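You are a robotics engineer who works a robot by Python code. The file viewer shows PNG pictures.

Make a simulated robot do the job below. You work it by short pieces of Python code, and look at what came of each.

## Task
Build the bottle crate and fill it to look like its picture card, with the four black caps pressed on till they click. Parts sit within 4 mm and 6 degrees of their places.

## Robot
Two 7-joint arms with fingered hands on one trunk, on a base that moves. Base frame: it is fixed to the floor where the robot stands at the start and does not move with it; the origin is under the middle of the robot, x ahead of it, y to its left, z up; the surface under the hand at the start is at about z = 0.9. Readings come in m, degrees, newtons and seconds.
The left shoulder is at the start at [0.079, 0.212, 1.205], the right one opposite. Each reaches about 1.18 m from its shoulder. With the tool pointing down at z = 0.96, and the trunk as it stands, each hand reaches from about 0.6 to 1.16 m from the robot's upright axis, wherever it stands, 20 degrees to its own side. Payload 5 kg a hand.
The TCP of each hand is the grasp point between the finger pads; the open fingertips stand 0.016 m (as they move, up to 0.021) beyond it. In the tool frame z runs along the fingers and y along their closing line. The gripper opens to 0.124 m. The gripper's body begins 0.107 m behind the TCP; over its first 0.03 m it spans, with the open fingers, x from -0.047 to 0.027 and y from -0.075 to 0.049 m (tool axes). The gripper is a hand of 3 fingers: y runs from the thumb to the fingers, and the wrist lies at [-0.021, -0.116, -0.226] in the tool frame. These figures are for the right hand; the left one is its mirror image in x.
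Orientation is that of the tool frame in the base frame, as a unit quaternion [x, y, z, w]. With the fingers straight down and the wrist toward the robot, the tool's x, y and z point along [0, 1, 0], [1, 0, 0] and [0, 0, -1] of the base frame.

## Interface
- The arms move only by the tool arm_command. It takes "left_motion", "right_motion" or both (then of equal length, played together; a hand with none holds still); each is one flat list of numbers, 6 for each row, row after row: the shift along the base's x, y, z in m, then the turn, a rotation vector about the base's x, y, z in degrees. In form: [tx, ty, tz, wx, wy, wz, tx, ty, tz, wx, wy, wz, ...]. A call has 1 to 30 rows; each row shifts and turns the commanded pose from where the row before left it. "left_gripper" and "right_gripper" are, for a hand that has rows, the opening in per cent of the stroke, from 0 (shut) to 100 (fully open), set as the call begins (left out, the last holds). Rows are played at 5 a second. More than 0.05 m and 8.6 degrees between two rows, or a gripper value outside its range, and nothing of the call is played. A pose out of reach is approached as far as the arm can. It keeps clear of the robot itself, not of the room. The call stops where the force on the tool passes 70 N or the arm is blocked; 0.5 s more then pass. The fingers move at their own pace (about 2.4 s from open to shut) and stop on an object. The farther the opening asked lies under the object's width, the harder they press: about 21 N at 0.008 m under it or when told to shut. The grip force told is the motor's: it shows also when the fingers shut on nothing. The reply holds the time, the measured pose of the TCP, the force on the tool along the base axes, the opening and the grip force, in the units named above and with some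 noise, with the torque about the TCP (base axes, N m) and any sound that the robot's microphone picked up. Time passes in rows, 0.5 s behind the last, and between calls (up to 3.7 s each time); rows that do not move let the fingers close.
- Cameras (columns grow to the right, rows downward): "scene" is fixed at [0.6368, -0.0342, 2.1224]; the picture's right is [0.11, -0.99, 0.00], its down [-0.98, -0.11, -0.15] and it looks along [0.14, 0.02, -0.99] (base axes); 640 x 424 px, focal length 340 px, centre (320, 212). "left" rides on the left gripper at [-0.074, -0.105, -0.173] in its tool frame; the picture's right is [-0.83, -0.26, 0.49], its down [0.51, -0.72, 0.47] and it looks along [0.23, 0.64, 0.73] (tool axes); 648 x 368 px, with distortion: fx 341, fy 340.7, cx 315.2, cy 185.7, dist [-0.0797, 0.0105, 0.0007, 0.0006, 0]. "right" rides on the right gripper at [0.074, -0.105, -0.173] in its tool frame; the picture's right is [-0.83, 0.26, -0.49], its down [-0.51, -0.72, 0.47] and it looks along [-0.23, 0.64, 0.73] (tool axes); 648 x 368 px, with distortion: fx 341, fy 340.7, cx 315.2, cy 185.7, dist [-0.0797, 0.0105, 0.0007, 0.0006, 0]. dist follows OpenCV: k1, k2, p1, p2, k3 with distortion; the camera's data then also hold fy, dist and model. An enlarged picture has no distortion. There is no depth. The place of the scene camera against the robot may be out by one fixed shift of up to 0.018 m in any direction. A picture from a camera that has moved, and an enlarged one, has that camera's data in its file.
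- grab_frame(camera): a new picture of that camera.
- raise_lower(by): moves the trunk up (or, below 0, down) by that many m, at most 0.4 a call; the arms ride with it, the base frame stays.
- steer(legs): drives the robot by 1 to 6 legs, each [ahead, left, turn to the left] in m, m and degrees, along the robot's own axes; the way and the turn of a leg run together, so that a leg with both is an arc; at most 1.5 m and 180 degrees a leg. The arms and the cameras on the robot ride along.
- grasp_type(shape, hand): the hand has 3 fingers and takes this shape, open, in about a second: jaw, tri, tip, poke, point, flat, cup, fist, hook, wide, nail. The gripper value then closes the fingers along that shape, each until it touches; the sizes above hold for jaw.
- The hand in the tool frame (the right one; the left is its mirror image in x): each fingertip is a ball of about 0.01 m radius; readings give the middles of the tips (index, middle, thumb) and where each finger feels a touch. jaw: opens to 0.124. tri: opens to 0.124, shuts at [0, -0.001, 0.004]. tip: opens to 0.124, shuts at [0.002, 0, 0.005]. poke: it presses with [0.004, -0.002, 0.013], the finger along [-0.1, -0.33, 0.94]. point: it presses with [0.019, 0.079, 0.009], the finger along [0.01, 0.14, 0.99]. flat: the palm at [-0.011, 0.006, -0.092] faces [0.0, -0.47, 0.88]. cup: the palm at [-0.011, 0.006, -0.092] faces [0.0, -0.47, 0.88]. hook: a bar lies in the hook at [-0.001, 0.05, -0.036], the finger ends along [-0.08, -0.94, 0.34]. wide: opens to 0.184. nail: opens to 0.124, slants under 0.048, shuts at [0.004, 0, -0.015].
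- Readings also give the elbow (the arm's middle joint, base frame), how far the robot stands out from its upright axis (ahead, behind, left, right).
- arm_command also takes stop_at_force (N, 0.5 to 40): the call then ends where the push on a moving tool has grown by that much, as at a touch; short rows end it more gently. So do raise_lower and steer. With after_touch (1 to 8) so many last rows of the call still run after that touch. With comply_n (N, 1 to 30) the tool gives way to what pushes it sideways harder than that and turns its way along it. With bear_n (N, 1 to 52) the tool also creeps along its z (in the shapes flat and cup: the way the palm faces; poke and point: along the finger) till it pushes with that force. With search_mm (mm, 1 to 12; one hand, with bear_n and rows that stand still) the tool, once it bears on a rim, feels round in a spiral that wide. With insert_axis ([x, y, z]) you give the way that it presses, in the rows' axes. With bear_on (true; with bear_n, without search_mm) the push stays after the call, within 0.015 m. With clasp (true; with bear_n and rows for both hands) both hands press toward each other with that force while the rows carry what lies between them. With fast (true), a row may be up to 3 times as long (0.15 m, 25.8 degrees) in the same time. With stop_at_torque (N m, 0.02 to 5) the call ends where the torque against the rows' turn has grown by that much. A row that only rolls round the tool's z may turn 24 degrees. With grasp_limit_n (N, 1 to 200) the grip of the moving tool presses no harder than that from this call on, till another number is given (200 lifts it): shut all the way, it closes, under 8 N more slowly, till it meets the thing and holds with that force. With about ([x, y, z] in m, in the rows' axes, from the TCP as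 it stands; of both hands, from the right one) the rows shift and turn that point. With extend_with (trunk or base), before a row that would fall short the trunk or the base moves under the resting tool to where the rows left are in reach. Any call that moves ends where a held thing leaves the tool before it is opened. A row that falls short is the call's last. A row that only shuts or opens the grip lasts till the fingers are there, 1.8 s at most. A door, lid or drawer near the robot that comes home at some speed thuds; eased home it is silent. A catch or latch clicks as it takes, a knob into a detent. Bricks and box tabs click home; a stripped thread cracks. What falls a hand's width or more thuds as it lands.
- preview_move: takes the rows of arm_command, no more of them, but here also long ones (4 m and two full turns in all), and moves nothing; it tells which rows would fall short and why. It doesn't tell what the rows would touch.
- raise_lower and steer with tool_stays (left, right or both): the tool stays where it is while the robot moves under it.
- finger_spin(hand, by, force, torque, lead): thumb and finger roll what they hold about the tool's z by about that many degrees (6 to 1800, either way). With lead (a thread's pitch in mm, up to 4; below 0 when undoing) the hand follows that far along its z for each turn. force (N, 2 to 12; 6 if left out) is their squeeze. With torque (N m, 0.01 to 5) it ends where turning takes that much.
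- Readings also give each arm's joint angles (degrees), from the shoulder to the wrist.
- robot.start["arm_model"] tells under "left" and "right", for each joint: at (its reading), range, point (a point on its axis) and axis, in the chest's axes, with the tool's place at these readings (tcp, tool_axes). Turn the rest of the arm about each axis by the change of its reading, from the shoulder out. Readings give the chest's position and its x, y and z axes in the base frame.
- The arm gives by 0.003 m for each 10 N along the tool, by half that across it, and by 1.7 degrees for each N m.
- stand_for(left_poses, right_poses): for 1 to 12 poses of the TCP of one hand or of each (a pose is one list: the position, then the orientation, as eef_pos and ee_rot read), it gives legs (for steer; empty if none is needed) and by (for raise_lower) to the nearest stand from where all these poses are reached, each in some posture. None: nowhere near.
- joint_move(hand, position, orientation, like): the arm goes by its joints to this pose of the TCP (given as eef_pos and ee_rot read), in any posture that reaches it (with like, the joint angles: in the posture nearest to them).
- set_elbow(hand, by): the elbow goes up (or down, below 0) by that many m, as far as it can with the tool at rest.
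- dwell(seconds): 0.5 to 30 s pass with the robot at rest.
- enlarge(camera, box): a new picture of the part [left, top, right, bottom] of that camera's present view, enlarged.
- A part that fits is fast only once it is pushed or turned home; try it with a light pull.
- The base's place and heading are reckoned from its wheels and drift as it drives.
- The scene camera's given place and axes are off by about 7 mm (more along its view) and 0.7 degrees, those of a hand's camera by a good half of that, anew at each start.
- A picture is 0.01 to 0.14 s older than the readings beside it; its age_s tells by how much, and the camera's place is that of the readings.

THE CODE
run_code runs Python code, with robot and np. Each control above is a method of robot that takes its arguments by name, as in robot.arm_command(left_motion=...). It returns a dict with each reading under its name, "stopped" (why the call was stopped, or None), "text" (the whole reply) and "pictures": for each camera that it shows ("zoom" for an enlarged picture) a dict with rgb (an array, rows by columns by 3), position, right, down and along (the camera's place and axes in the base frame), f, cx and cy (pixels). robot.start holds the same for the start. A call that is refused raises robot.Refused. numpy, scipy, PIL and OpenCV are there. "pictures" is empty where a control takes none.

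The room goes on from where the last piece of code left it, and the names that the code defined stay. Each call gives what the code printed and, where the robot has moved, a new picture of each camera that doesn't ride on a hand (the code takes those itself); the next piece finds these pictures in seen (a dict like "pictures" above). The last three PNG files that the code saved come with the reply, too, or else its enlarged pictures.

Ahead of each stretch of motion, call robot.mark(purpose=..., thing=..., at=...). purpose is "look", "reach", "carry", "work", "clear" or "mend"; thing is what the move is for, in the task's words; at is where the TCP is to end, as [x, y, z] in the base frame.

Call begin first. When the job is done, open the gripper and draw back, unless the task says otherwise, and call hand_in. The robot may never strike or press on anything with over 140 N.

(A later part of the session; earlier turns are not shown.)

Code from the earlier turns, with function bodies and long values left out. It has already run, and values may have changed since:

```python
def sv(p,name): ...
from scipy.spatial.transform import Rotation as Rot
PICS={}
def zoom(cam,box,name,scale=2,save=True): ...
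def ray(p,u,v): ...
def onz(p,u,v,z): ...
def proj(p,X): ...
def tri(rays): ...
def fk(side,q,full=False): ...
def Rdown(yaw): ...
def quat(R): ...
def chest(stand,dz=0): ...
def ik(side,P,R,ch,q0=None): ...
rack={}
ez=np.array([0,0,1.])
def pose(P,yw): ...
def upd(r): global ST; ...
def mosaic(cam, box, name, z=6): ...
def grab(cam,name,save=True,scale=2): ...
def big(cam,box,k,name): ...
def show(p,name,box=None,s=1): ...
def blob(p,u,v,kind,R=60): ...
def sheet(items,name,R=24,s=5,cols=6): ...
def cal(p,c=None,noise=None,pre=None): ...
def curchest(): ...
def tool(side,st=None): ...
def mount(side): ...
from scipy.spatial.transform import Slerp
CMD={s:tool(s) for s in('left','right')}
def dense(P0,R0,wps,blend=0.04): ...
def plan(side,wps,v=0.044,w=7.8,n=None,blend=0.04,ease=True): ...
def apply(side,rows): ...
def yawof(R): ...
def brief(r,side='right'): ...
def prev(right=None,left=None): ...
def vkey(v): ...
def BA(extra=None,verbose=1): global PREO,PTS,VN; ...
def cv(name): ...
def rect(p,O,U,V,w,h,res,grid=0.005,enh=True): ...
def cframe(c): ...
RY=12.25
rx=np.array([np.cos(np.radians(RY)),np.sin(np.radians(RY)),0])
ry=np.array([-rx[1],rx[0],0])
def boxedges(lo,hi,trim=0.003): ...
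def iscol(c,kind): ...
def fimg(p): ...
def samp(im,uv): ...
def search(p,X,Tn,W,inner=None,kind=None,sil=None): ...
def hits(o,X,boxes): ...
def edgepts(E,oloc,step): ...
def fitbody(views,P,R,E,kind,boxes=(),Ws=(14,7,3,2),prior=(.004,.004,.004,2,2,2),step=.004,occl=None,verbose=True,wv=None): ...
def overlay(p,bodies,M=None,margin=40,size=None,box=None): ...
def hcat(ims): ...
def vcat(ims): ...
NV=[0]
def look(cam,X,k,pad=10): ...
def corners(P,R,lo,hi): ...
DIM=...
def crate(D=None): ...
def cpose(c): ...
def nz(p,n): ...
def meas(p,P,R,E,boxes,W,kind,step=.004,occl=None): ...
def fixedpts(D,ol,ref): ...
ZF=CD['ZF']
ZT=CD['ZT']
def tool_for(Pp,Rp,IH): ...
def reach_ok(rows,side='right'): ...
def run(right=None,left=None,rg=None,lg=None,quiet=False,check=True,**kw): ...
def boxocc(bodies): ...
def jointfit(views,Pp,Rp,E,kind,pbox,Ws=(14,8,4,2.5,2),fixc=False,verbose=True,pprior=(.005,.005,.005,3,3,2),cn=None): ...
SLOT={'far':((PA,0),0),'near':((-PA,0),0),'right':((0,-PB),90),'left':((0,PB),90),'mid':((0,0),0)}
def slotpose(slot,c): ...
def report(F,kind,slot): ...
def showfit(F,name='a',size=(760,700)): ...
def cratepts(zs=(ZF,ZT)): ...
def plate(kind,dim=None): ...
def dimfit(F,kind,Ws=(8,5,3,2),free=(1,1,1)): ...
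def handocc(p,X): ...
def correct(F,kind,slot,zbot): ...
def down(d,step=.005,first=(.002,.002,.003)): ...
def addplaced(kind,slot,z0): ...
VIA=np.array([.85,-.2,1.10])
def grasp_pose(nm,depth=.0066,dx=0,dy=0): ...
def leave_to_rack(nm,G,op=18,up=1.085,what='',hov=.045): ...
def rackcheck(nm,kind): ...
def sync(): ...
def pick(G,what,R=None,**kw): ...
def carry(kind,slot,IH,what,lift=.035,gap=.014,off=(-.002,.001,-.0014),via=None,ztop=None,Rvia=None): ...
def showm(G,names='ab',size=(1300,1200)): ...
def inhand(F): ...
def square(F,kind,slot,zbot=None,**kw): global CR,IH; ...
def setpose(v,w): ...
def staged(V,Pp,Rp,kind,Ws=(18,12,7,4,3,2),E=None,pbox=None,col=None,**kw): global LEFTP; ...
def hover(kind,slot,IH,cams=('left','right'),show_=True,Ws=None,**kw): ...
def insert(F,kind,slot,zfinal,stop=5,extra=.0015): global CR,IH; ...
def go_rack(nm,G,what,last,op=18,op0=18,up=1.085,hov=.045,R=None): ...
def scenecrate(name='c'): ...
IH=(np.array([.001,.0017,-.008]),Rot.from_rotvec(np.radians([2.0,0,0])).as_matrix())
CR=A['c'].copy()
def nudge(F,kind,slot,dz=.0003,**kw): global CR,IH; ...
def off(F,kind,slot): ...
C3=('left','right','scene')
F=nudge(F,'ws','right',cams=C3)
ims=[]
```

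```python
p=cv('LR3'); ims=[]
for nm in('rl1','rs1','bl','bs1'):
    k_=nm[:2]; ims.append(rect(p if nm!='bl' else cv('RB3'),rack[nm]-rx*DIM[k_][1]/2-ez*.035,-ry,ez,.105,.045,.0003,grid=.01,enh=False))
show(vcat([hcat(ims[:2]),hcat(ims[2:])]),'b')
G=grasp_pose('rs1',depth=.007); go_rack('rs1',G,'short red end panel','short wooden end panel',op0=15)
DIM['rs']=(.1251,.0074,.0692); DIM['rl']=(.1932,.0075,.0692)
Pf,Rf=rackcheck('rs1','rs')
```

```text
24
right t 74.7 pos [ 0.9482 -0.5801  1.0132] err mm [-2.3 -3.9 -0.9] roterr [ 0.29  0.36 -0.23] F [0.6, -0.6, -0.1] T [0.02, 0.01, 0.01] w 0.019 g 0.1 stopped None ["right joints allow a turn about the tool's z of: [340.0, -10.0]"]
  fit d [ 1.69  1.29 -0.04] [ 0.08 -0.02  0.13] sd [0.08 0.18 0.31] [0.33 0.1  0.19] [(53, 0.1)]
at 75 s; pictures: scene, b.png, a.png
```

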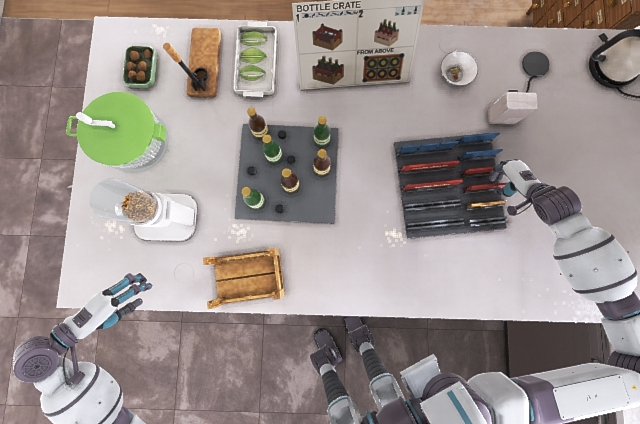

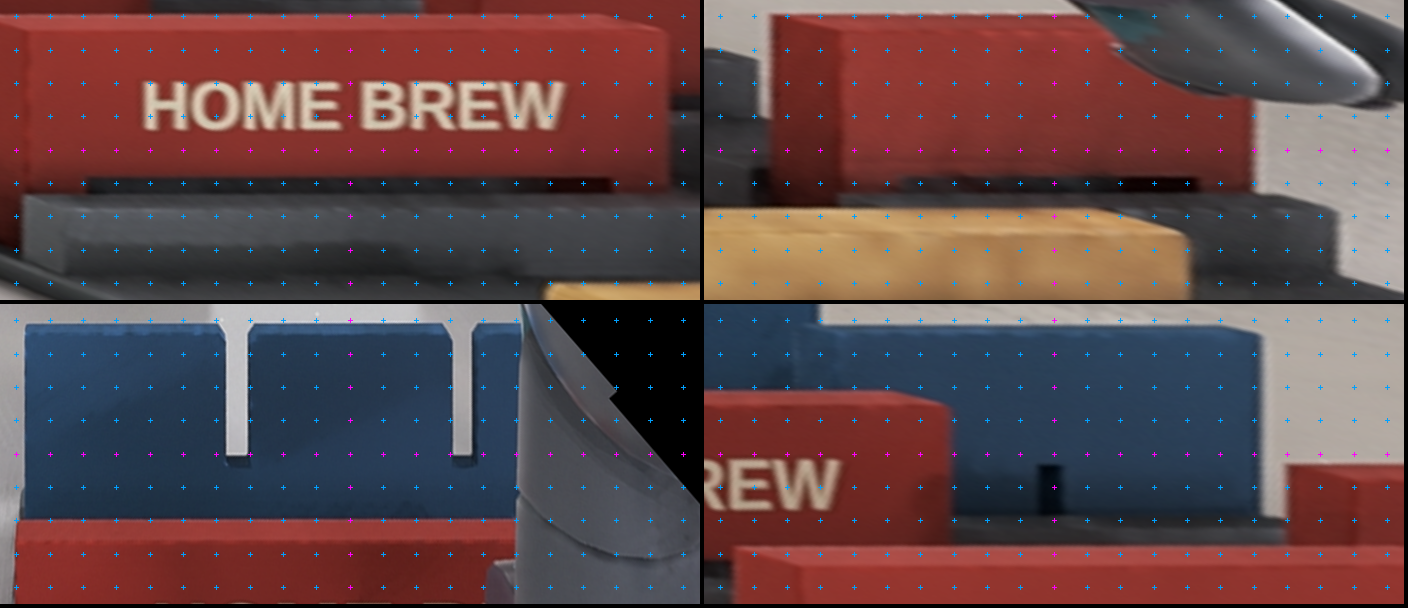

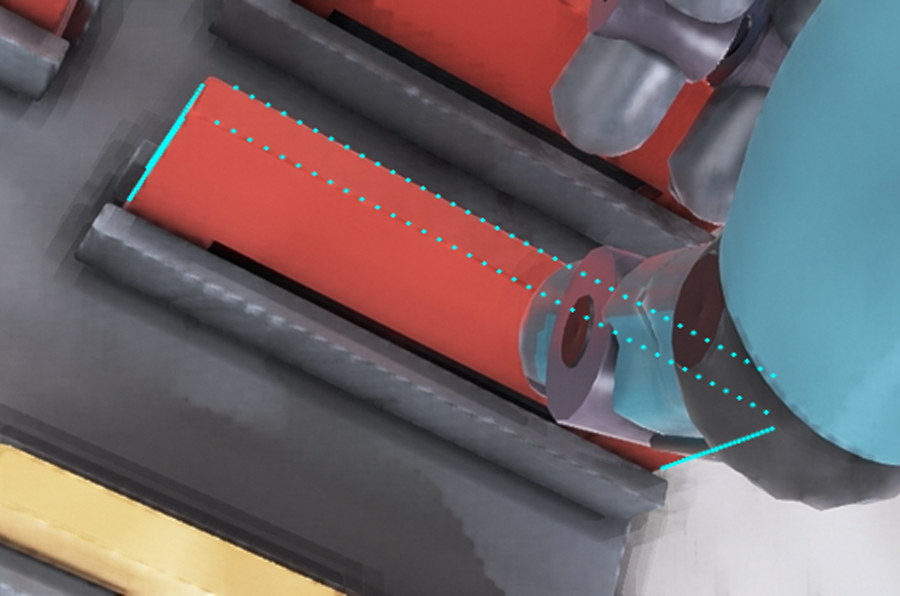

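```python
r=robot.grab_frame(camera='right'); print(r['text']); print([k for k in r])
p=r['pictures']['right']; q=PICS[f'r{NV[0]}']; print(p['position']-q['position'])
```

```text
taken
['stopped', 'text', 'taken', 'pictures']
[0. 0. 0.]
at 75 s; pictures: none, as the robot has not moved
```

```python
def plate(kind,dim=None):
    L,T_,H=DIM[kind] if dim is None else dim; lo,hi=np.array([-L/2,-T_/2,0]),np.array([L/2,T_/2,H])
    X,Y,Z=np.eye(3); h=L/2; E=[]
    def seg(a,b,n,tr=.004):
        a=np.array([a[0],0,a[1]]);b=np.array([b[0],0,b[1]]);u=(b-a)/np.linalg.norm(b-a)
        for s in(1,-1): E.append((a+u*tr+Y*s*T_/2,b-u*tr+Y*s*T_/2,Y*s,n))
    seg((h,0),(h,H),X);seg((-h,0),(-h,H),-X)
    if kind=='bl':
        for a,b in((-h,-.0395),(-.0285,.0285),(.0395,h)): seg((a,0),(b,0),-Z,.003)
    else: seg((-h,0),(h,0),-Z)
    if kind[0]=='r':
        g=h-.018; c=H*.044/.0692
        seg((-h,H),(-g,H),Z,.003);seg((g,H),(h,H),Z,.003);seg((-g,c),(g,c),Z)
    elif kind=='bs': seg((-h,H),(-.005,H),Z);seg((.005,H),(h,H),Z)
    else: seg((-h,H),(h,H),Z)
    return E,lo,hi
G=G+ry*.0012
pick(G,'short red end panel')
IH=(np.array([.002,-.0005,-.009]),Rot.from_rotvec(np.radians([2.4,-.5,-.3])).as_matrix())
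carry('rs','right',IH,'short red end panel',lift=.06,off=(0,.001,-.001),gap=.013)
F=hover('rs','right',IH,cams=C3)
G2,d=dimfit(F,'rs',Ws=(6,4,3,2)); report(G2,'rs','right'); showm(G2,'bc',size=(1000,800))
```

```text
right t 76.2 pos [ 0.9534 -0.5734  0.9688] err mm [ 3.1  1.6 -0.3] roterr [ 0.13  0.34 -0.23] F [-0.1, -0.3, 0.2] T [0.0, -0.02, 0.01] w 0.019 g 0.1 stopped None ["right joints allow a turn about the tool's z of: [340.0, -10.0]"]
right t 77.5 pos [ 0.9533 -0.5734  0.9684] err mm [ 3.   1.6 -0.7] roterr [ 0.13  0.34 -0.16] F [-0.2, 0.3, 0.0] T [-0.01, -0.03, 0.05] w 0.0046 g 20.4 stopped None ["right joints allow a turn about the tool's z of: [340.0, -10.0]"]
[[0.0088, 0.01, 0.0052], [-0.0154, 0.0112, 0.004], [0.0006, -0.011, 0.0028]]
23 [[0.0, 0.0, 0.0168], [0.0, 0.0, 0.0337], [-0.0088, 0.0328, 0.0176]]
right t 82.6 pos [0.575  0.1234 1.1019] err mm [3.3 0.9 2. ] roterr [-0.13 -0.13 -0.07] F [0.6, -0.3, 0.1] T [-0.02, 0.0, -0.02] w 0.0031 g 21.1 stopped None ["right joints allow a turn about the tool's z of: [360.0, 0.0]"]
[118.4, 41.5, -98.4, 128.1, -99.3, 46.5, -158.5] [0.8125, -0.39, 1.3681]
 crate [ 0.544   0.2206 14.4984] d [-0.02 -0.01] -0.01  body d [-2.13  0.42  0.62] [ 0.51 -0.07 -0.29]
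   left [ 0. -0.  0.] [ 0.01  0.   -0.01] [('crate', 781, 0.31), ('body', 125, 0.37)]
   right [ 0.1 -0.   0.1] [ 0.    0.03 -0.01] [('crate', 536, 0.39), ('body', 105, 0.44)]
   scene [-0. -0. -0.] [-0.  0.  0.] [('crate', 729, 0.27), ('body', 78, 0.19)]
 crate moved [-0.06  0.05 -0.01]
 (along, across, over post top) mm {'bot+': (-6.02, 0.3, 13.2), 'bot-': (-6.02, 0.81, 13.5), 'top+': (-5.83, 1.1, 82.4), 'top-': (-5.83, 1.6, 82.7)} rot [ 0.66 -0.16 -0.23]
 in hand [-0.1 -0.1 -8.4] [ 2.91 -0.56 -0.59]
 dims [125.0711   6.9629  68.8927] [0.18, 0.31, 0.41]
 (along, across, over post top) mm {'bot+': (-6.04, 0.2, 13.0), 'bot-': (-6.04, 0.73, 13.3), 'top+': (-5.84, 1.07, 82.2), 'top-': (-5.84, 1.6, 82.5)} rot [ 0.72 -0.16 -0.24]
at 83 s; pictures: scene, b.png, c.png
```

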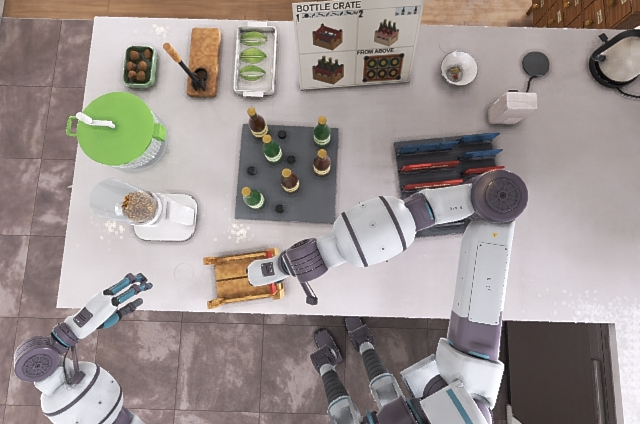

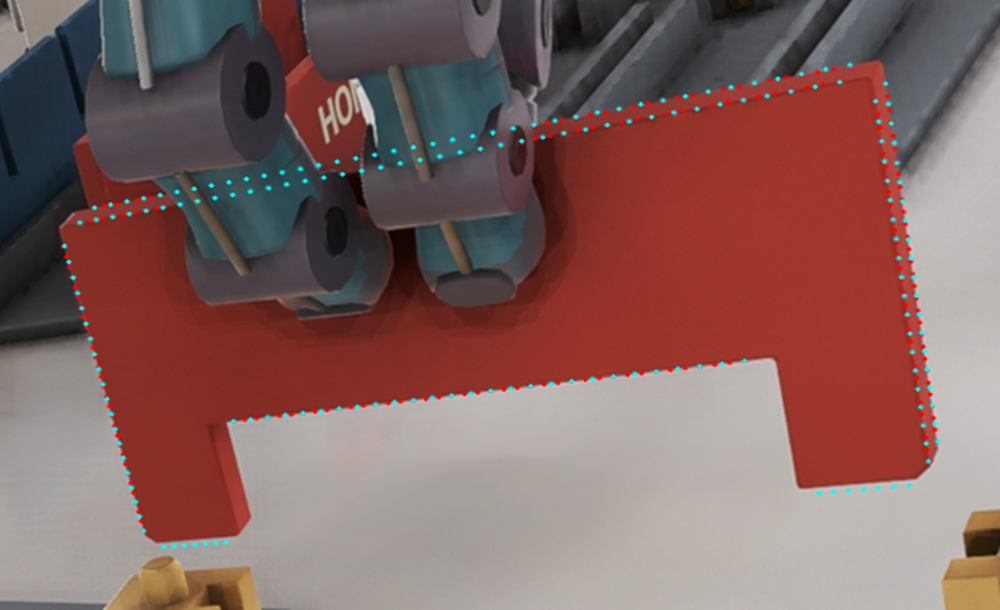

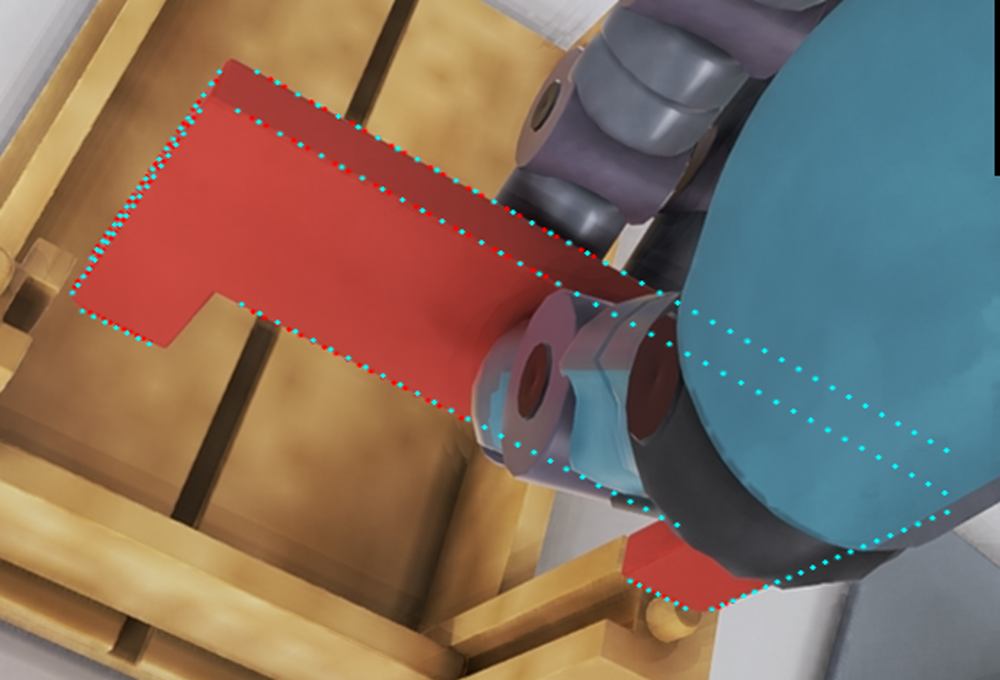

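```python
DIM['rs']=(.1251,.0072,.068); DIM['rl']=(.1932,.0073,.068)
_plate=plate
def plate(kind,dim=None):
    E,lo,hi=_plate(kind,dim)
    if kind[0]=='r':
        for e in E[-2:]: e[0][2]=e[1][2]=hi[2]*.0438/.068
    return E,lo,hi
CMD['right']=(CMD['right'][0]+[.003,.001,.001],CMD['right'][1])
def sync(g=.35): CMD['right']=(CMD['right'][0]+g*(tool('right')[0]-CMD['right'][0]),CMD['right'][1])
def _run(right=None,left=None,rg=None,lg=None,quiet=False,**kw):
    a={}
    if right is not None: a['right_motion']=[float(x) for x in np.ravel(right)]
    if left is not None: a['left_motion']=[float(x) for x in np.ravel(left)]
    if rg is not None: a['right_gripper']=float(rg)
    if lg is not None: a['left_gripper']=float(lg)
    r=upd(robot.arm_command(**a,**kw))
    for side,rows in(('right',right),('left',left)):
        if rows is None: continue
        apply(side,np.reshape(rows,(-1,6)))
        if r['stopped'] and np.abs(np.reshape(rows,(-1,6))[-1,:2]).max()<1e-6 and not kw.get('bear_n') and not kw.get('comply_n'):
            CMD[side]=(np.r_[CMD[side][0][:2],tool(side)[0][2]-.0005],CMD[side][1])
        elif r['stopped'] or kw.get('bear_n') or kw.get('comply_n'): CMD[side]=(tool(side)[0],CMD[side][1] if not kw.get('comply_n') else tool(side)[1])
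        if not quiet: brief(r,side)
    return r
V0,tl=F['V0'],F['tool']; F=staged(V0,F['P'],F['R'],'rs',Ws=(8,4,3,2)); F['V0']=V0;F['tool']=tl; report(F,'rs','right')
F=square(F,'rs','right',cams=C3); print(off(F,'rs','right'))
```

```text
crate [ 0.5441  0.2206 14.4966] d [-0.02 -0.01] -0.01  body d [-0.03  0.01  0.19] [0.19 0.02 0.03]
   left [-0. -0. -0.] [ 0.01 -0.01 -0.01] [('crate', 780, 0.31), ('body', 138, 0.32)]
   right [0.1 0.  0.1] [-0.    0.03 -0.  ] [('crate', 538, 0.4), ('body', 105, 0.37)]
   scene [-0.  0. -0.] [-0.  0.  0.] [('crate', 729, 0.27), ('body', 78, 0.34)]
 crate moved [-0.05  0.04 -0.01]
 (along, across, over post top) mm {'bot+': (-6.02, 0.13, 14.2), 'bot-': (-6.02, 0.58, 14.5), 'top+': (-5.85, 1.15, 82.2), 'top-': (-5.85, 1.6, 82.5)} rot [ 0.85 -0.14 -0.2 ]
right t 83.6 pos [0.5694 0.1222 1.0884] err mm [ 0.1  1.3 -1.2] roterr [-0.18  0.08  0.14] F [0.7, 0.0, -0.8] T [-0.02, -0.01, 0.0] w 0.0031 g 21.3 stopped None ["right joints allow a turn about the tool's z of: [350.0, 0.0]"]
 crate [ 0.5441  0.2206 14.4864] d [0.01 0.01] 0.01  body d [ 0.3   0.08 -1.71] [-0.16 -0.02  0.02]
   left [-0.1  0.  -0. ] [-0.   -0.01  0.01] [('crate', 754, 0.29), ('body', 140, 0.32)]
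   right [ 0.1 -0.   0. ] [0.01 0.01 0.01] [('crate', 520, 0.39), ('body', 94, 0.34)]
   scene [ 0. -0.  0.] [-0.  0. -0.] [('crate', 777, 0.25), ('body', 78, 0.32)]
 crate moved [ 0.02  0.01 -0.01]
 (along, across, over post top) mm {'bot+': (0.33, 1.54, 2.8), 'bot-': (0.34, 1.98, 2.4), 'top+': (0.11, 1.35, 70.8), 'top-': (0.11, 1.79, 70.4)} rot [-0.16  0.19 -0.2 ]
 in hand [ 0.2  0.1 -9.9] [ 2.94 -0.57 -0.55]
(np.float64(0.33508959588079285), np.float64(1.9805410877260483))
at 84 s; pictures: scene, a.png
```

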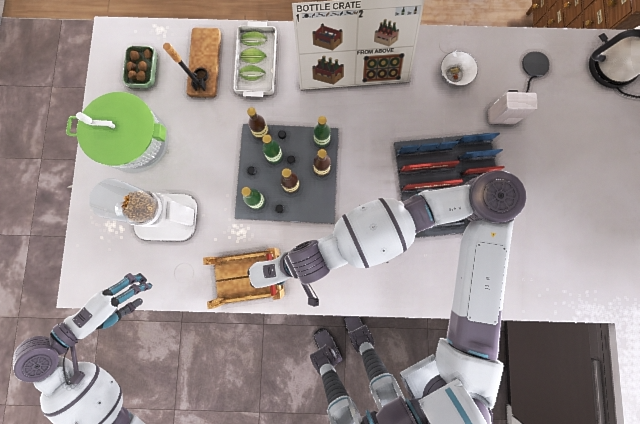

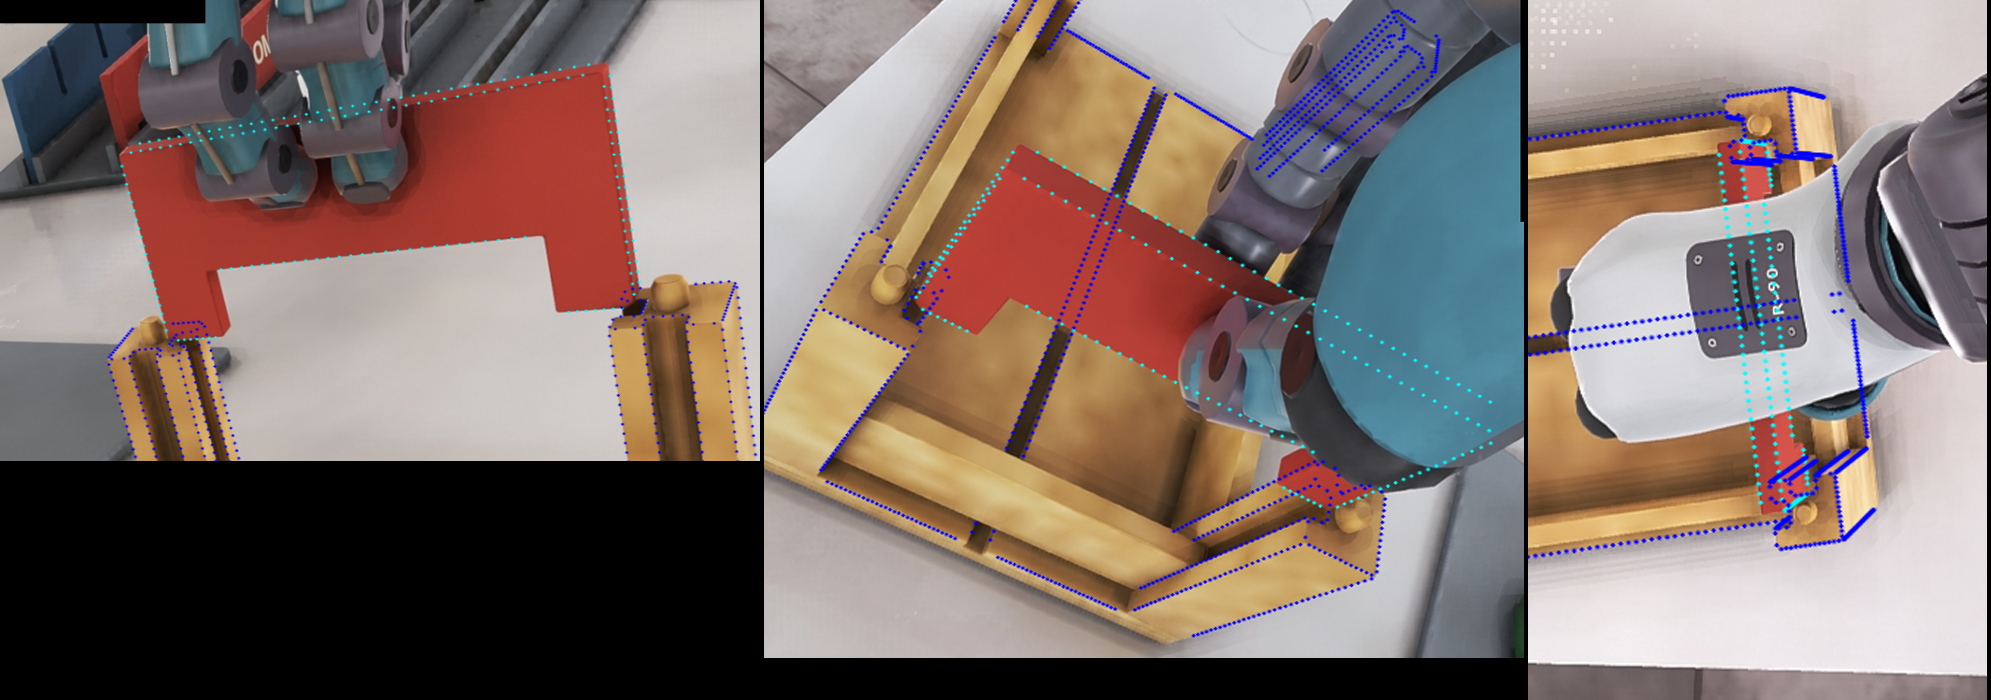

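```python
def nudge(F,kind,slot,dz=.0003,**kw):
    global IH,CR
    CR=F['c'].copy(); IH=inhand(F); zb=(F['P']+F['R']@[0,0,DIM[kind][2]])[2]; Pn,Rn=correct(F,kind,slot,zb-dz)
    run(np.vstack([plan('right',[(Pn,Rn)],n=1),np.zeros((1,6))])); return hover(kind,slot,IH,**kw)
F=nudge(F,'rs','right',cams=C3); print(off(F,'rs','right'))
ZW=ZF+.0440
if max(off(F,'rs','right'))<.9: rem=insert(F,'rs','right',ZW); grab('left','b')
```

```text
right t 84.2 pos [0.5691 0.1201 1.0882] err mm [-0.8  0.7 -1.1] roterr [-0.07  0.31 -0.11] F [0.0, -0.6, -0.5] T [-0.01, 0.04, 0.0] w 0.0031 g 20.8 stopped None ["right joints allow a turn about the tool's z of: [340.0, 0.0]"]
 crate [ 0.5441  0.2206 14.4844] d [0.01 0.  ] 0.01  body d [-0.81  0.53 -0.04] [ 0.04 -0.01  0.08]
   left [-0. -0.  0.] [ 0.   -0.    0.01] [('crate', 756, 0.3), ('body', 139, 0.31)]
   right [ 0.2 -0.   0. ] [0.01 0.02 0.01] [('crate', 516, 0.36), ('body', 99, 0.34)]
   scene [-0. -0. -0.] [-0.  0. -0.] [('crate', 771, 0.25), ('body', 80, 0.19)]
 crate moved [-0.01  0.01 -0.  ]
 (along, across, over post top) mm {'bot+': (0.32, 0.63, 2.6), 'bot-': (0.33, -0.09, 2.2), 'top+': (0.1, 0.49, 70.6), 'top-': (0.11, -0.23, 70.2)} rot [-0.12  0.19  0.33]
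 in hand [-0.6  0.6 -9.9] [ 2.98 -0.58 -0.47]
(np.float64(0.3265903140987833), np.float64(0.628041896987434))
right t 88.7 pos [0.569  0.1218 1.0179] err mm [-1.   2.6  0.5] roterr [-0.4  -0.01  0.12] F [-0.5, 0.7, 0.5] T [-0.02, -0.01, -0.01] w 0.0031 g 21.2 stopped stopped in row 18 (right hand): the force on the tool changed by as much as was asked; the commanded pose now lies on the row's line, as far along as the tool got ["right joints allow a turn about the tool's z of: [340.0, -10.0]", "stopped in row 18 (right hand): the force on the tool changed by as much as was asked; the commanded pose now lies on the row's line, as far along as the tool got"]
went mm 70.3 of 71.5
at 89 s; pictures: scene, a.png, b.png
```

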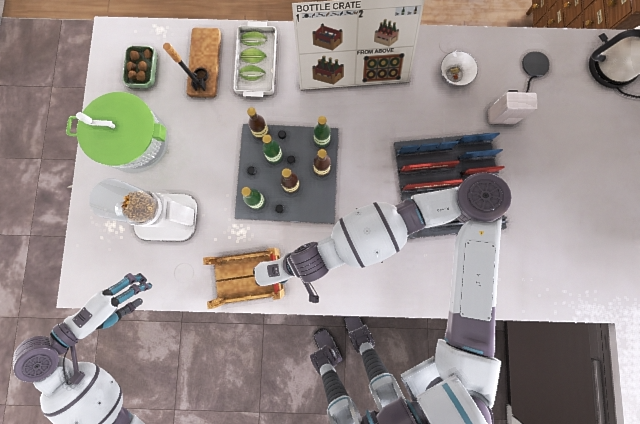

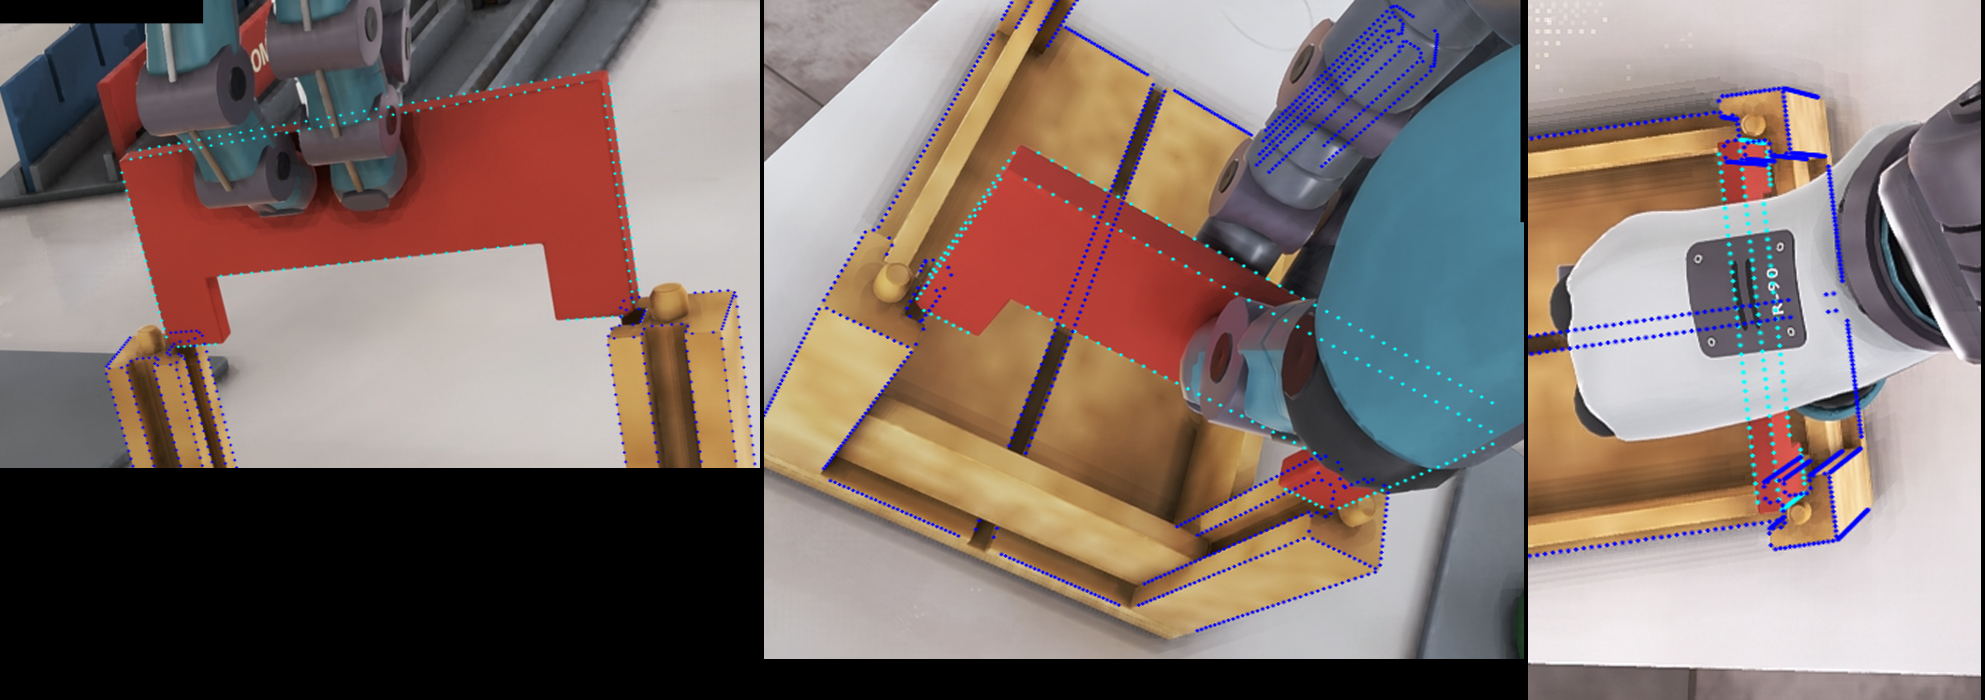

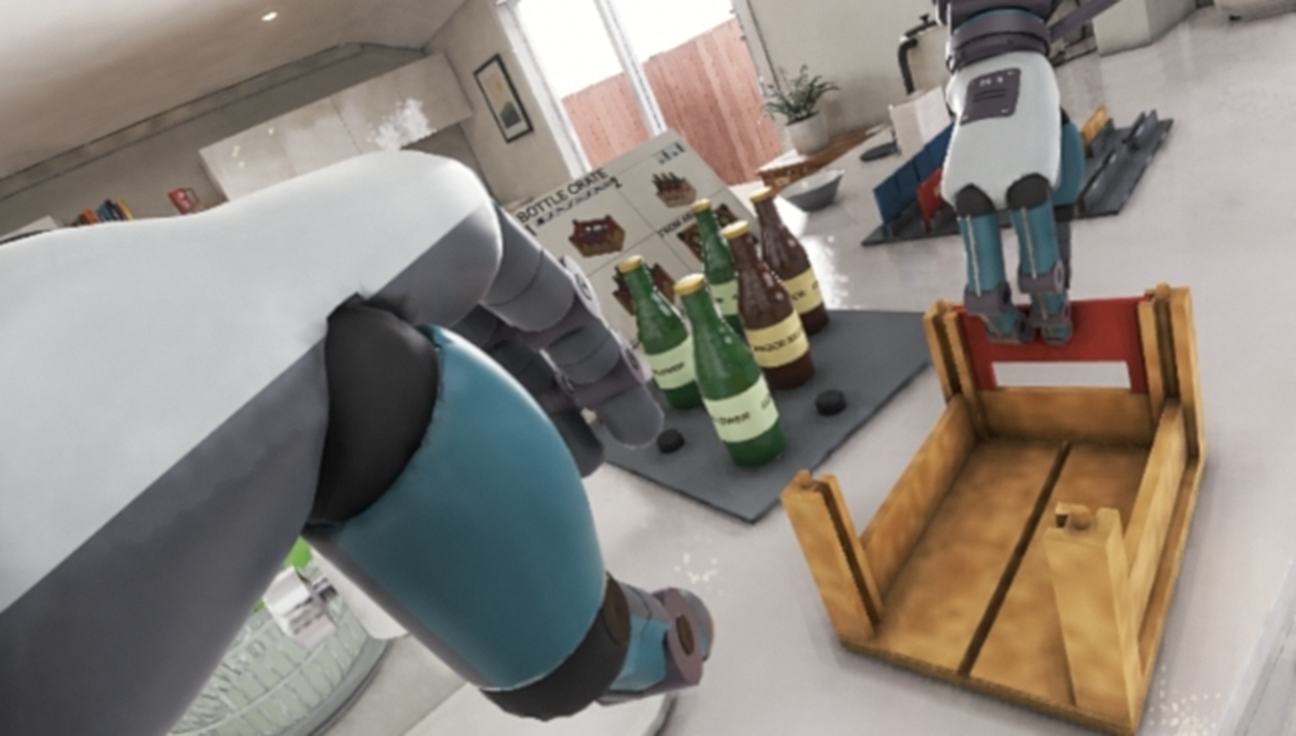

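```python
addplaced('rs','right',ZW); CMD['right']=(CMD['right'][0]+[0,.0012,0],CMD['right'][1])
_plan=plan
def plan(side,wps,v=0.044,w=7.8,n=None,blend=0.04,ease=True,soft=False):
    if not soft: return _plan(side,wps,v,w,n,blend,ease)
    P0,R0=CMD[side]; X,Q=dense(P0,R0,wps,blend)
    c=np.r_[0,np.cumsum(np.maximum(np.linalg.norm(np.diff(X,axis=0),axis=1)/v,np.degrees((Q[1:]*Q[:-1].inv()).magnitude())/w)+1e-9)]; tot=c[-1]
    head,tail=[.4,.8],[.8,.55,.33,.15]; n=max(0,int(np.ceil(tot-sum(head)-sum(tail)))); wt=np.r_[head,np.ones(n),tail]
    k=np.interp(np.r_[0,np.cumsum(wt)]/wt.sum()*tot,c,np.arange(len(c)))
    Xs=np.array([np.interp(k,np.arange(len(c)),X[:,j]) for j in range(3)]).T; Qs=Slerp(np.arange(len(c)),Q)(np.clip(k,0,len(c)-1))
    return np.vstack([np.c_[np.diff(Xs,axis=0),np.degrees((Qs[1:]*Qs[:-1].inv()).as_rotvec())],np.zeros((1,6))])
def go_rack(nm,G,what,last,op0=18,up=1.085,hov=.04,R=None):
    P0,R0=CMD['right']; Rr=Rdown(RY) if R is None else R
    top=P0*[1,1,0]+ez*max(up,P0[2]+.045); y0=yawof(R0)
    wp=[(top,R0),(VIA,Rdown(RY if y0<30 else 38))]
    if G[1]<-.48 and G[0]<.88: wp.append(([.87,-.45,1.085],Rr))
    wp+=[(G+ez*(hov+.05),Rr),(G+ez*hov,Rr)]
    rows=plan('right',wp,blend=[.03]+[.1]*(len(wp)-3)+[.04],v=.048,w=8.4,soft=True); print(len(rows)); assert len(rows)<=30 and reach_ok(rows)
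    robot.mark(purpose='clear',thing=last,at=[float(x) for x in top])
    run(np.zeros((1,6)),rg=op0,quiet=True)
    robot.mark(purpose='reach',thing=what,at=[float(x) for x in G])
    return run(rows,check=False)
def carry(kind,slot,IH,what,lift=.035,gap=.013,off=(0,0,0),via=None,ztop=None):
    S,Rs=slotpose(slot,CR); H=DIM[kind][2]; ztop=ZT if ztop is None else ztop
    Ph,Rh=tool_for(S+ez*(ztop+gap+H),Rs,IH); Ph=Ph+off; P0,R0=CMD['right']
    zv=ZT+.032+H-.007
    robot.mark(purpose='carry',thing=what,at=[float(x) for x in Ph])
    yv=RY if SLOT[slot][1]==0 else 40
    wp=[(P0+ez*lift,R0)]+(via or [])+[(VIA*[1,1,0]+ez*max(zv,1.09),Rdown(yv)),(Ph*[1,1,0]+ez*max(zv+.008,Ph[2]+.025),Rh),(Ph,Rh)]
    rows=plan('right',wp,blend=[.008]+[.04]*len(via or [])+[.1,.025],soft=True); print(len(rows),rows[:3,:3].round(4).tolist())
    r=run(rows); print(r['right_joint angles'],r['right_elbow']); return r
G=grasp_pose('ws2'); go_rack('ws2',G,'short wooden end panel','short red end panel',op0=16)
Pf,Rf=rackcheck('ws2','ws')
```

```text
23
right t 94.9 pos [ 0.8935 -0.589   0.984 ] err mm [ 0.9 -0.3 -0.5] roterr [-0.05  0.48 -0.07] F [0.8, -0.2, -0.6] T [0.02, -0.01, 0.0] w 0.0206 g 0.1 stopped None ["right joints allow a turn about the tool's z of: [340.0, -10.0]"]
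  fit d [ 1.74  0.83 -0.03] [-0.06 -0.    0.09] sd [0.12 0.29 0.31] [0.33 0.1  0.34] [(37, 0.42)]
at 95 s; pictures: scene, a.png
```

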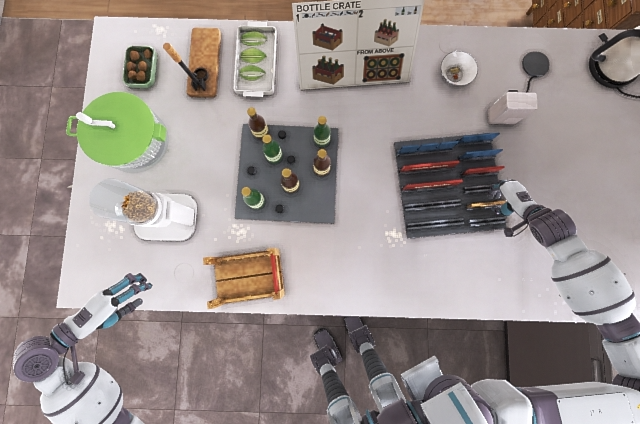

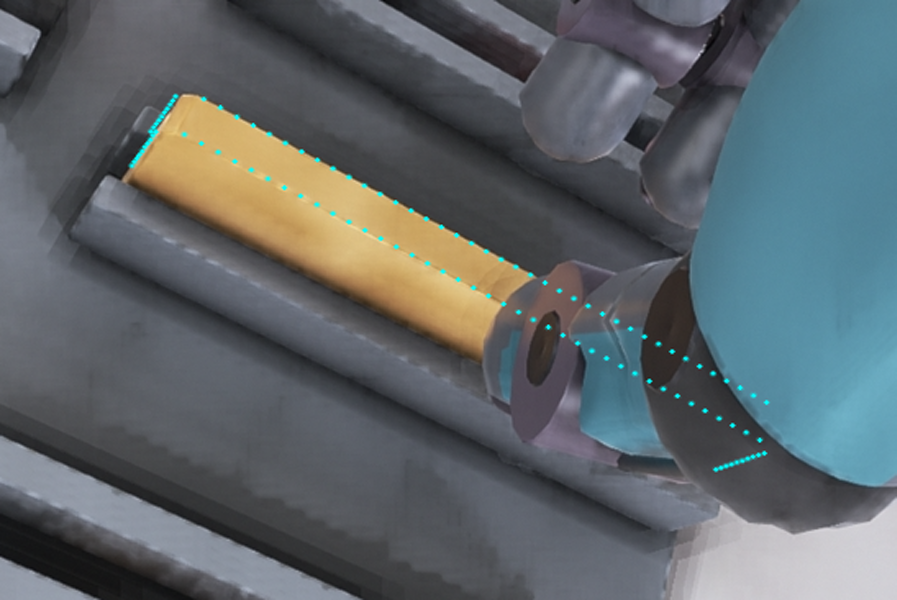

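```python
pick(G,'short wooden end panel')
IH=(np.array([.003,-.0008,-.0092]),Rot.from_rotvec(np.radians([2.6,-.7,-.4])).as_matrix())
carry('ws','left',IH,'short wooden end panel',lift=.045,via=[([.88,-.48,1.07],Rdown(RY))])
F=hover('ws','left',IH,cams=C3)
```

```text
right t 96.1 pos [ 0.8917 -0.5884  0.9451] err mm [-0.9  0.3  0.6] roterr [-0.05  0.48 -0.07] F [-0.5, -0.3, -0.2] T [0.0, 0.0, -0.04] w 0.0206 g 0.1 stopped None ["right joints allow a turn about the tool's z of: [340.0, -10.0]"]
right t 97.5 pos [ 0.892  -0.5885  0.9453] err mm [-0.6  0.2  0.8] roterr [-0.03  0.32 -0.23] F [1.7, 0.4, 0.5] T [0.03, -0.03, -0.04] w 0.0027 g 21.6 stopped None ["right joints allow a turn about the tool's z of: [340.0, -10.0]"]
[[0.0095, 0.0099, 0.0061], [-0.0155, 0.0113, 0.0034], [-0.0002, -0.0134, 0.0028]]
29 [[0.0, 0.0, 0.0175], [-0.0008, 0.0069, 0.0326], [-0.0041, 0.035, 0.0259]]
right t 103.5 pos [0.521  0.322  1.0758] err mm [ 0.4 -0.8  0.6] roterr [-0.33  0.09 -0.3 ] F [0.7, -0.3, 0.1] T [0.02, 0.02, -0.04] w 0.0021 g 20.7 stopped None ["right joints allow a turn about the tool's z of: [360.0, -10.0]"]
[113.6, 16.2, -97.2, 105.5, -103.1, 46.3, -153.8] [0.7802, -0.1795, 1.3492]
 crate [ 0.544   0.2206 14.4844] d [-0.   -0.02] 0.0  body d [-0.57  1.11  1.2 ] [ 0.24 -1.18 -0.14]
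   left [-0.  -0.  -0.1] [-0.   -0.01  0.  ] [('crate', 683, 0.29), ('body', 129, 0.53)]
   right [0.1 0.1 0.2] [-0.02  0.03  0.  ] [('crate', 391, 0.28), ('body', 103, 0.29)]
   scene [-0. -0.  0.] [-0.  0. -0.] [('crate', 370, 0.2), ('body', 60, 0.23)]
 crate moved [-0.02 -0.02  0.  ]
 (along, across, over post top) mm {'bot+': (-1.55, 0.07, 11.3), 'bot-': (-1.53, -0.25, 13.5), 'top+': (-0.78, 0.49, 55.0), 'top-': (-0.76, 0.16, 57.2)} rot [ 0.54 -1.01  0.15]
 in hand [ 2.4  0.3 -8. ] [ 2.84 -1.88 -0.57]
at 104 s; pictures: scene, a.png
```

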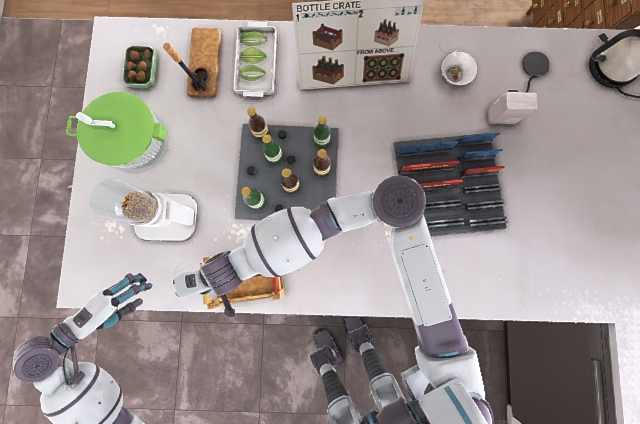

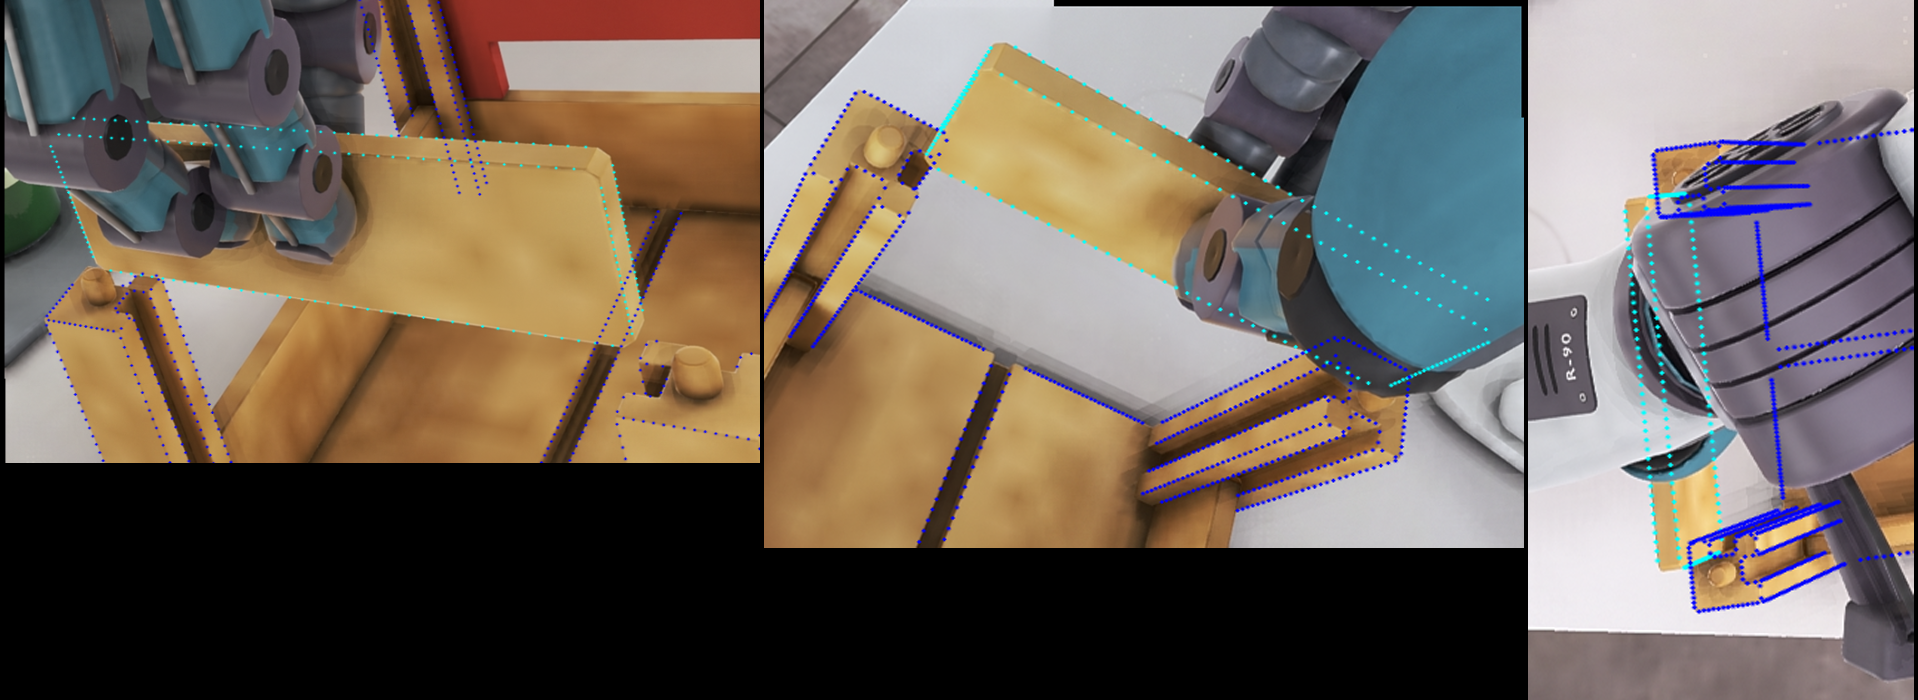

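```python
def square(F,kind,slot,zbot=None,**kw):
    global IH,CR
    CR=F['c'].copy(); IH=inhand(F); Pn,Rn=correct(F,kind,slot,ZT+.003 if zbot is None else zbot); dz=CMD['right'][0][2]-Pn[2]
    run(np.vstack([plan('right',[(Pn+ez*max(dz,0)*.55,Rn),(Pn,Rn)],n=3,blend=.004),np.zeros((1,6))]))
    return hover(kind,slot,IH,**kw)
F=square(F,'ws','left',cams=C3); print(off(F,'ws','left'))
if max(off(F,'ws','left'))<.9: rem=insert(F,'ws','left',ZF); grab('left','b')
```

```text
right t 104.4 pos [0.52   0.3234 1.0678] err mm [0.2 1.1 2. ] roterr [-0.27  0.04  0.04] F [-0.8, 0.1, -0.3] T [0.0, -0.07, 0.0] w 0.0021 g 20.6 stopped None ["right joints allow a turn about the tool's z of: [360.0, -10.0]"]
 crate [ 0.544   0.2206 14.4893] d [-0.01 -0.02] 0.0  body d [-0.24 -1.2   0.43] [0.02 0.05 0.01]
   left [-0.1 -0.1 -0.1] [-0.   -0.01  0.  ] [('crate', 646, 0.29), ('body', 127, 0.45)]
   right [0.2 0.  0.2] [-0.02  0.05  0.01] [('crate', 394, 0.29), ('body', 103, 0.38)]
   scene [0. 0. 0.] [-0.  0. -0.] [('crate', 398, 0.23), ('body', 53, 0.26)]
 crate moved [-0.02  0.01  0.  ]
 (along, across, over post top) mm {'bot+': (-0.56, 0.31, 4.0), 'bot-': (-0.56, 0.99, 4.0), 'top+': (-0.56, 0.28, 47.7), 'top-': (-0.55, 0.97, 47.7)} rot [-0.03 -0.01 -0.31]
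 in hand [ 2.2 -0.9 -7.6] [ 2.86 -1.83 -0.55]
(np.float64(0.5629968436560926), np.float64(0.9919270829345938))
at 104 s; pictures: scene, a.png
```

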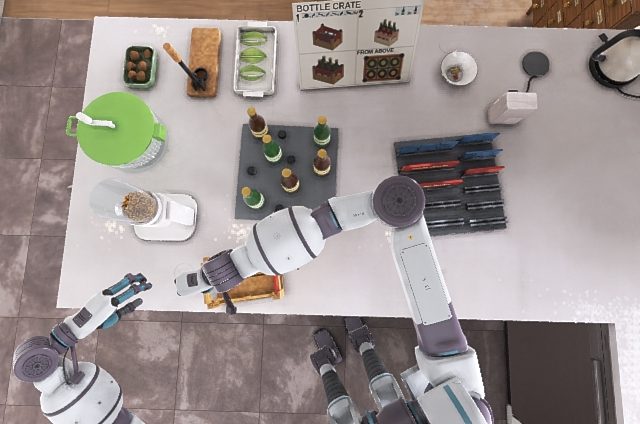

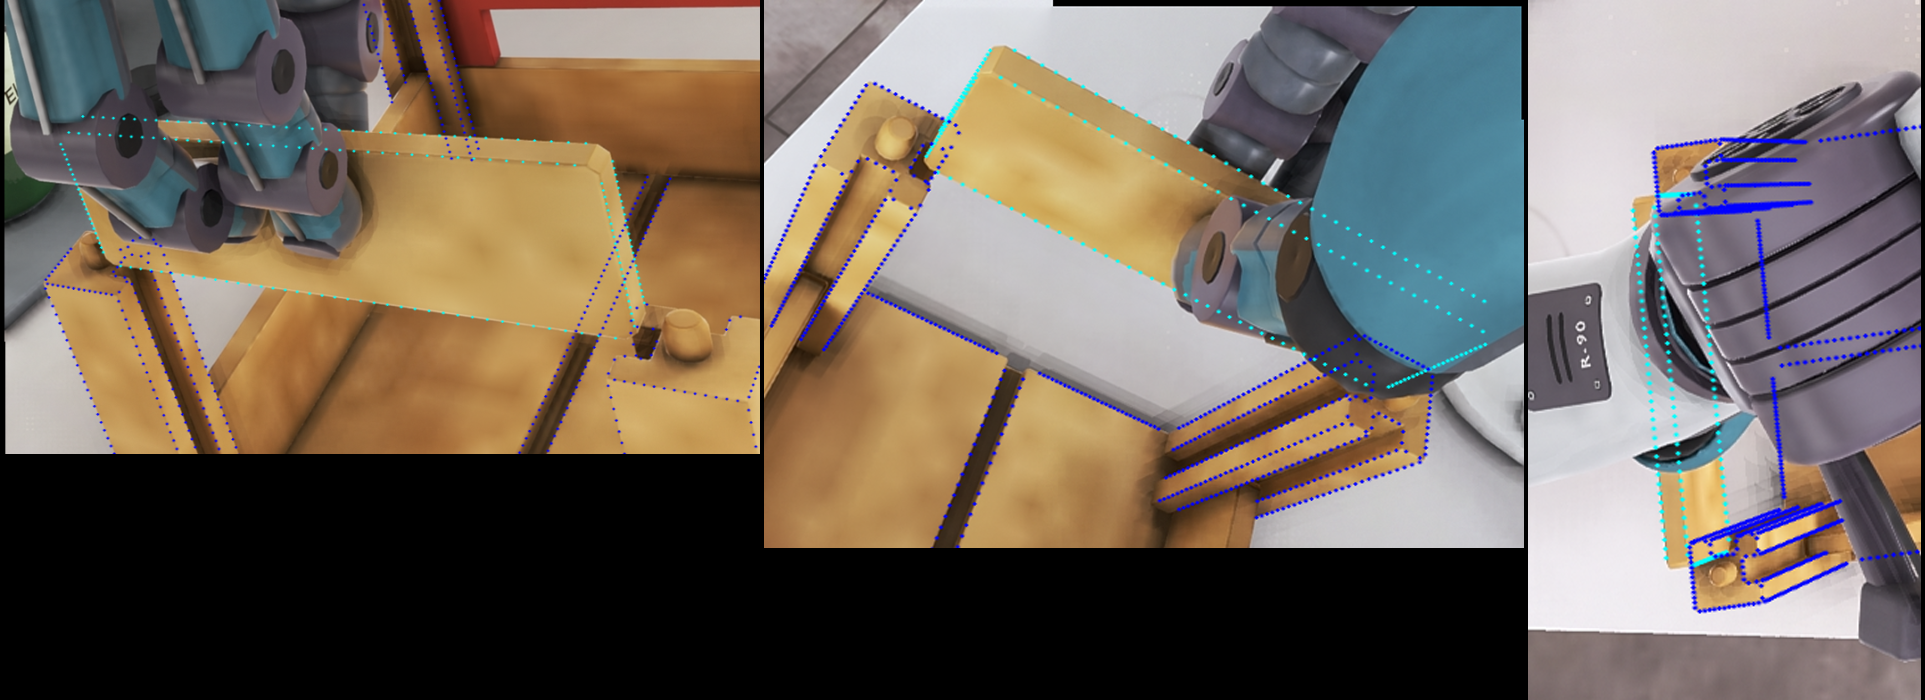

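```python
rem=insert(F,'ws','left',ZF); grab('left','b')
```

```text
right t 110.7 pos [0.5177 0.3223 0.9511] err mm [-1.8  0.7  0.5] roterr [-0.11 -0.05  0.01] F [0.2, 0.1, 1.3] T [0.0, -0.02, 0.01] w 0.0019 g 20.9 stopped stopped in row 27 (right hand): the force on the tool changed by as much as was asked; the commanded pose now lies on the row's line, as far along as the tool got ["right joints allow a turn about the tool's z of: [170.0, -10.0]", "stopped in row 27 (right hand): the force on the tool changed by as much as was asked; the commanded pose now lies on the row's line, as far along as the tool got"]
went mm 116.7 of 117.1
at 111 s; pictures: scene, b.png
```

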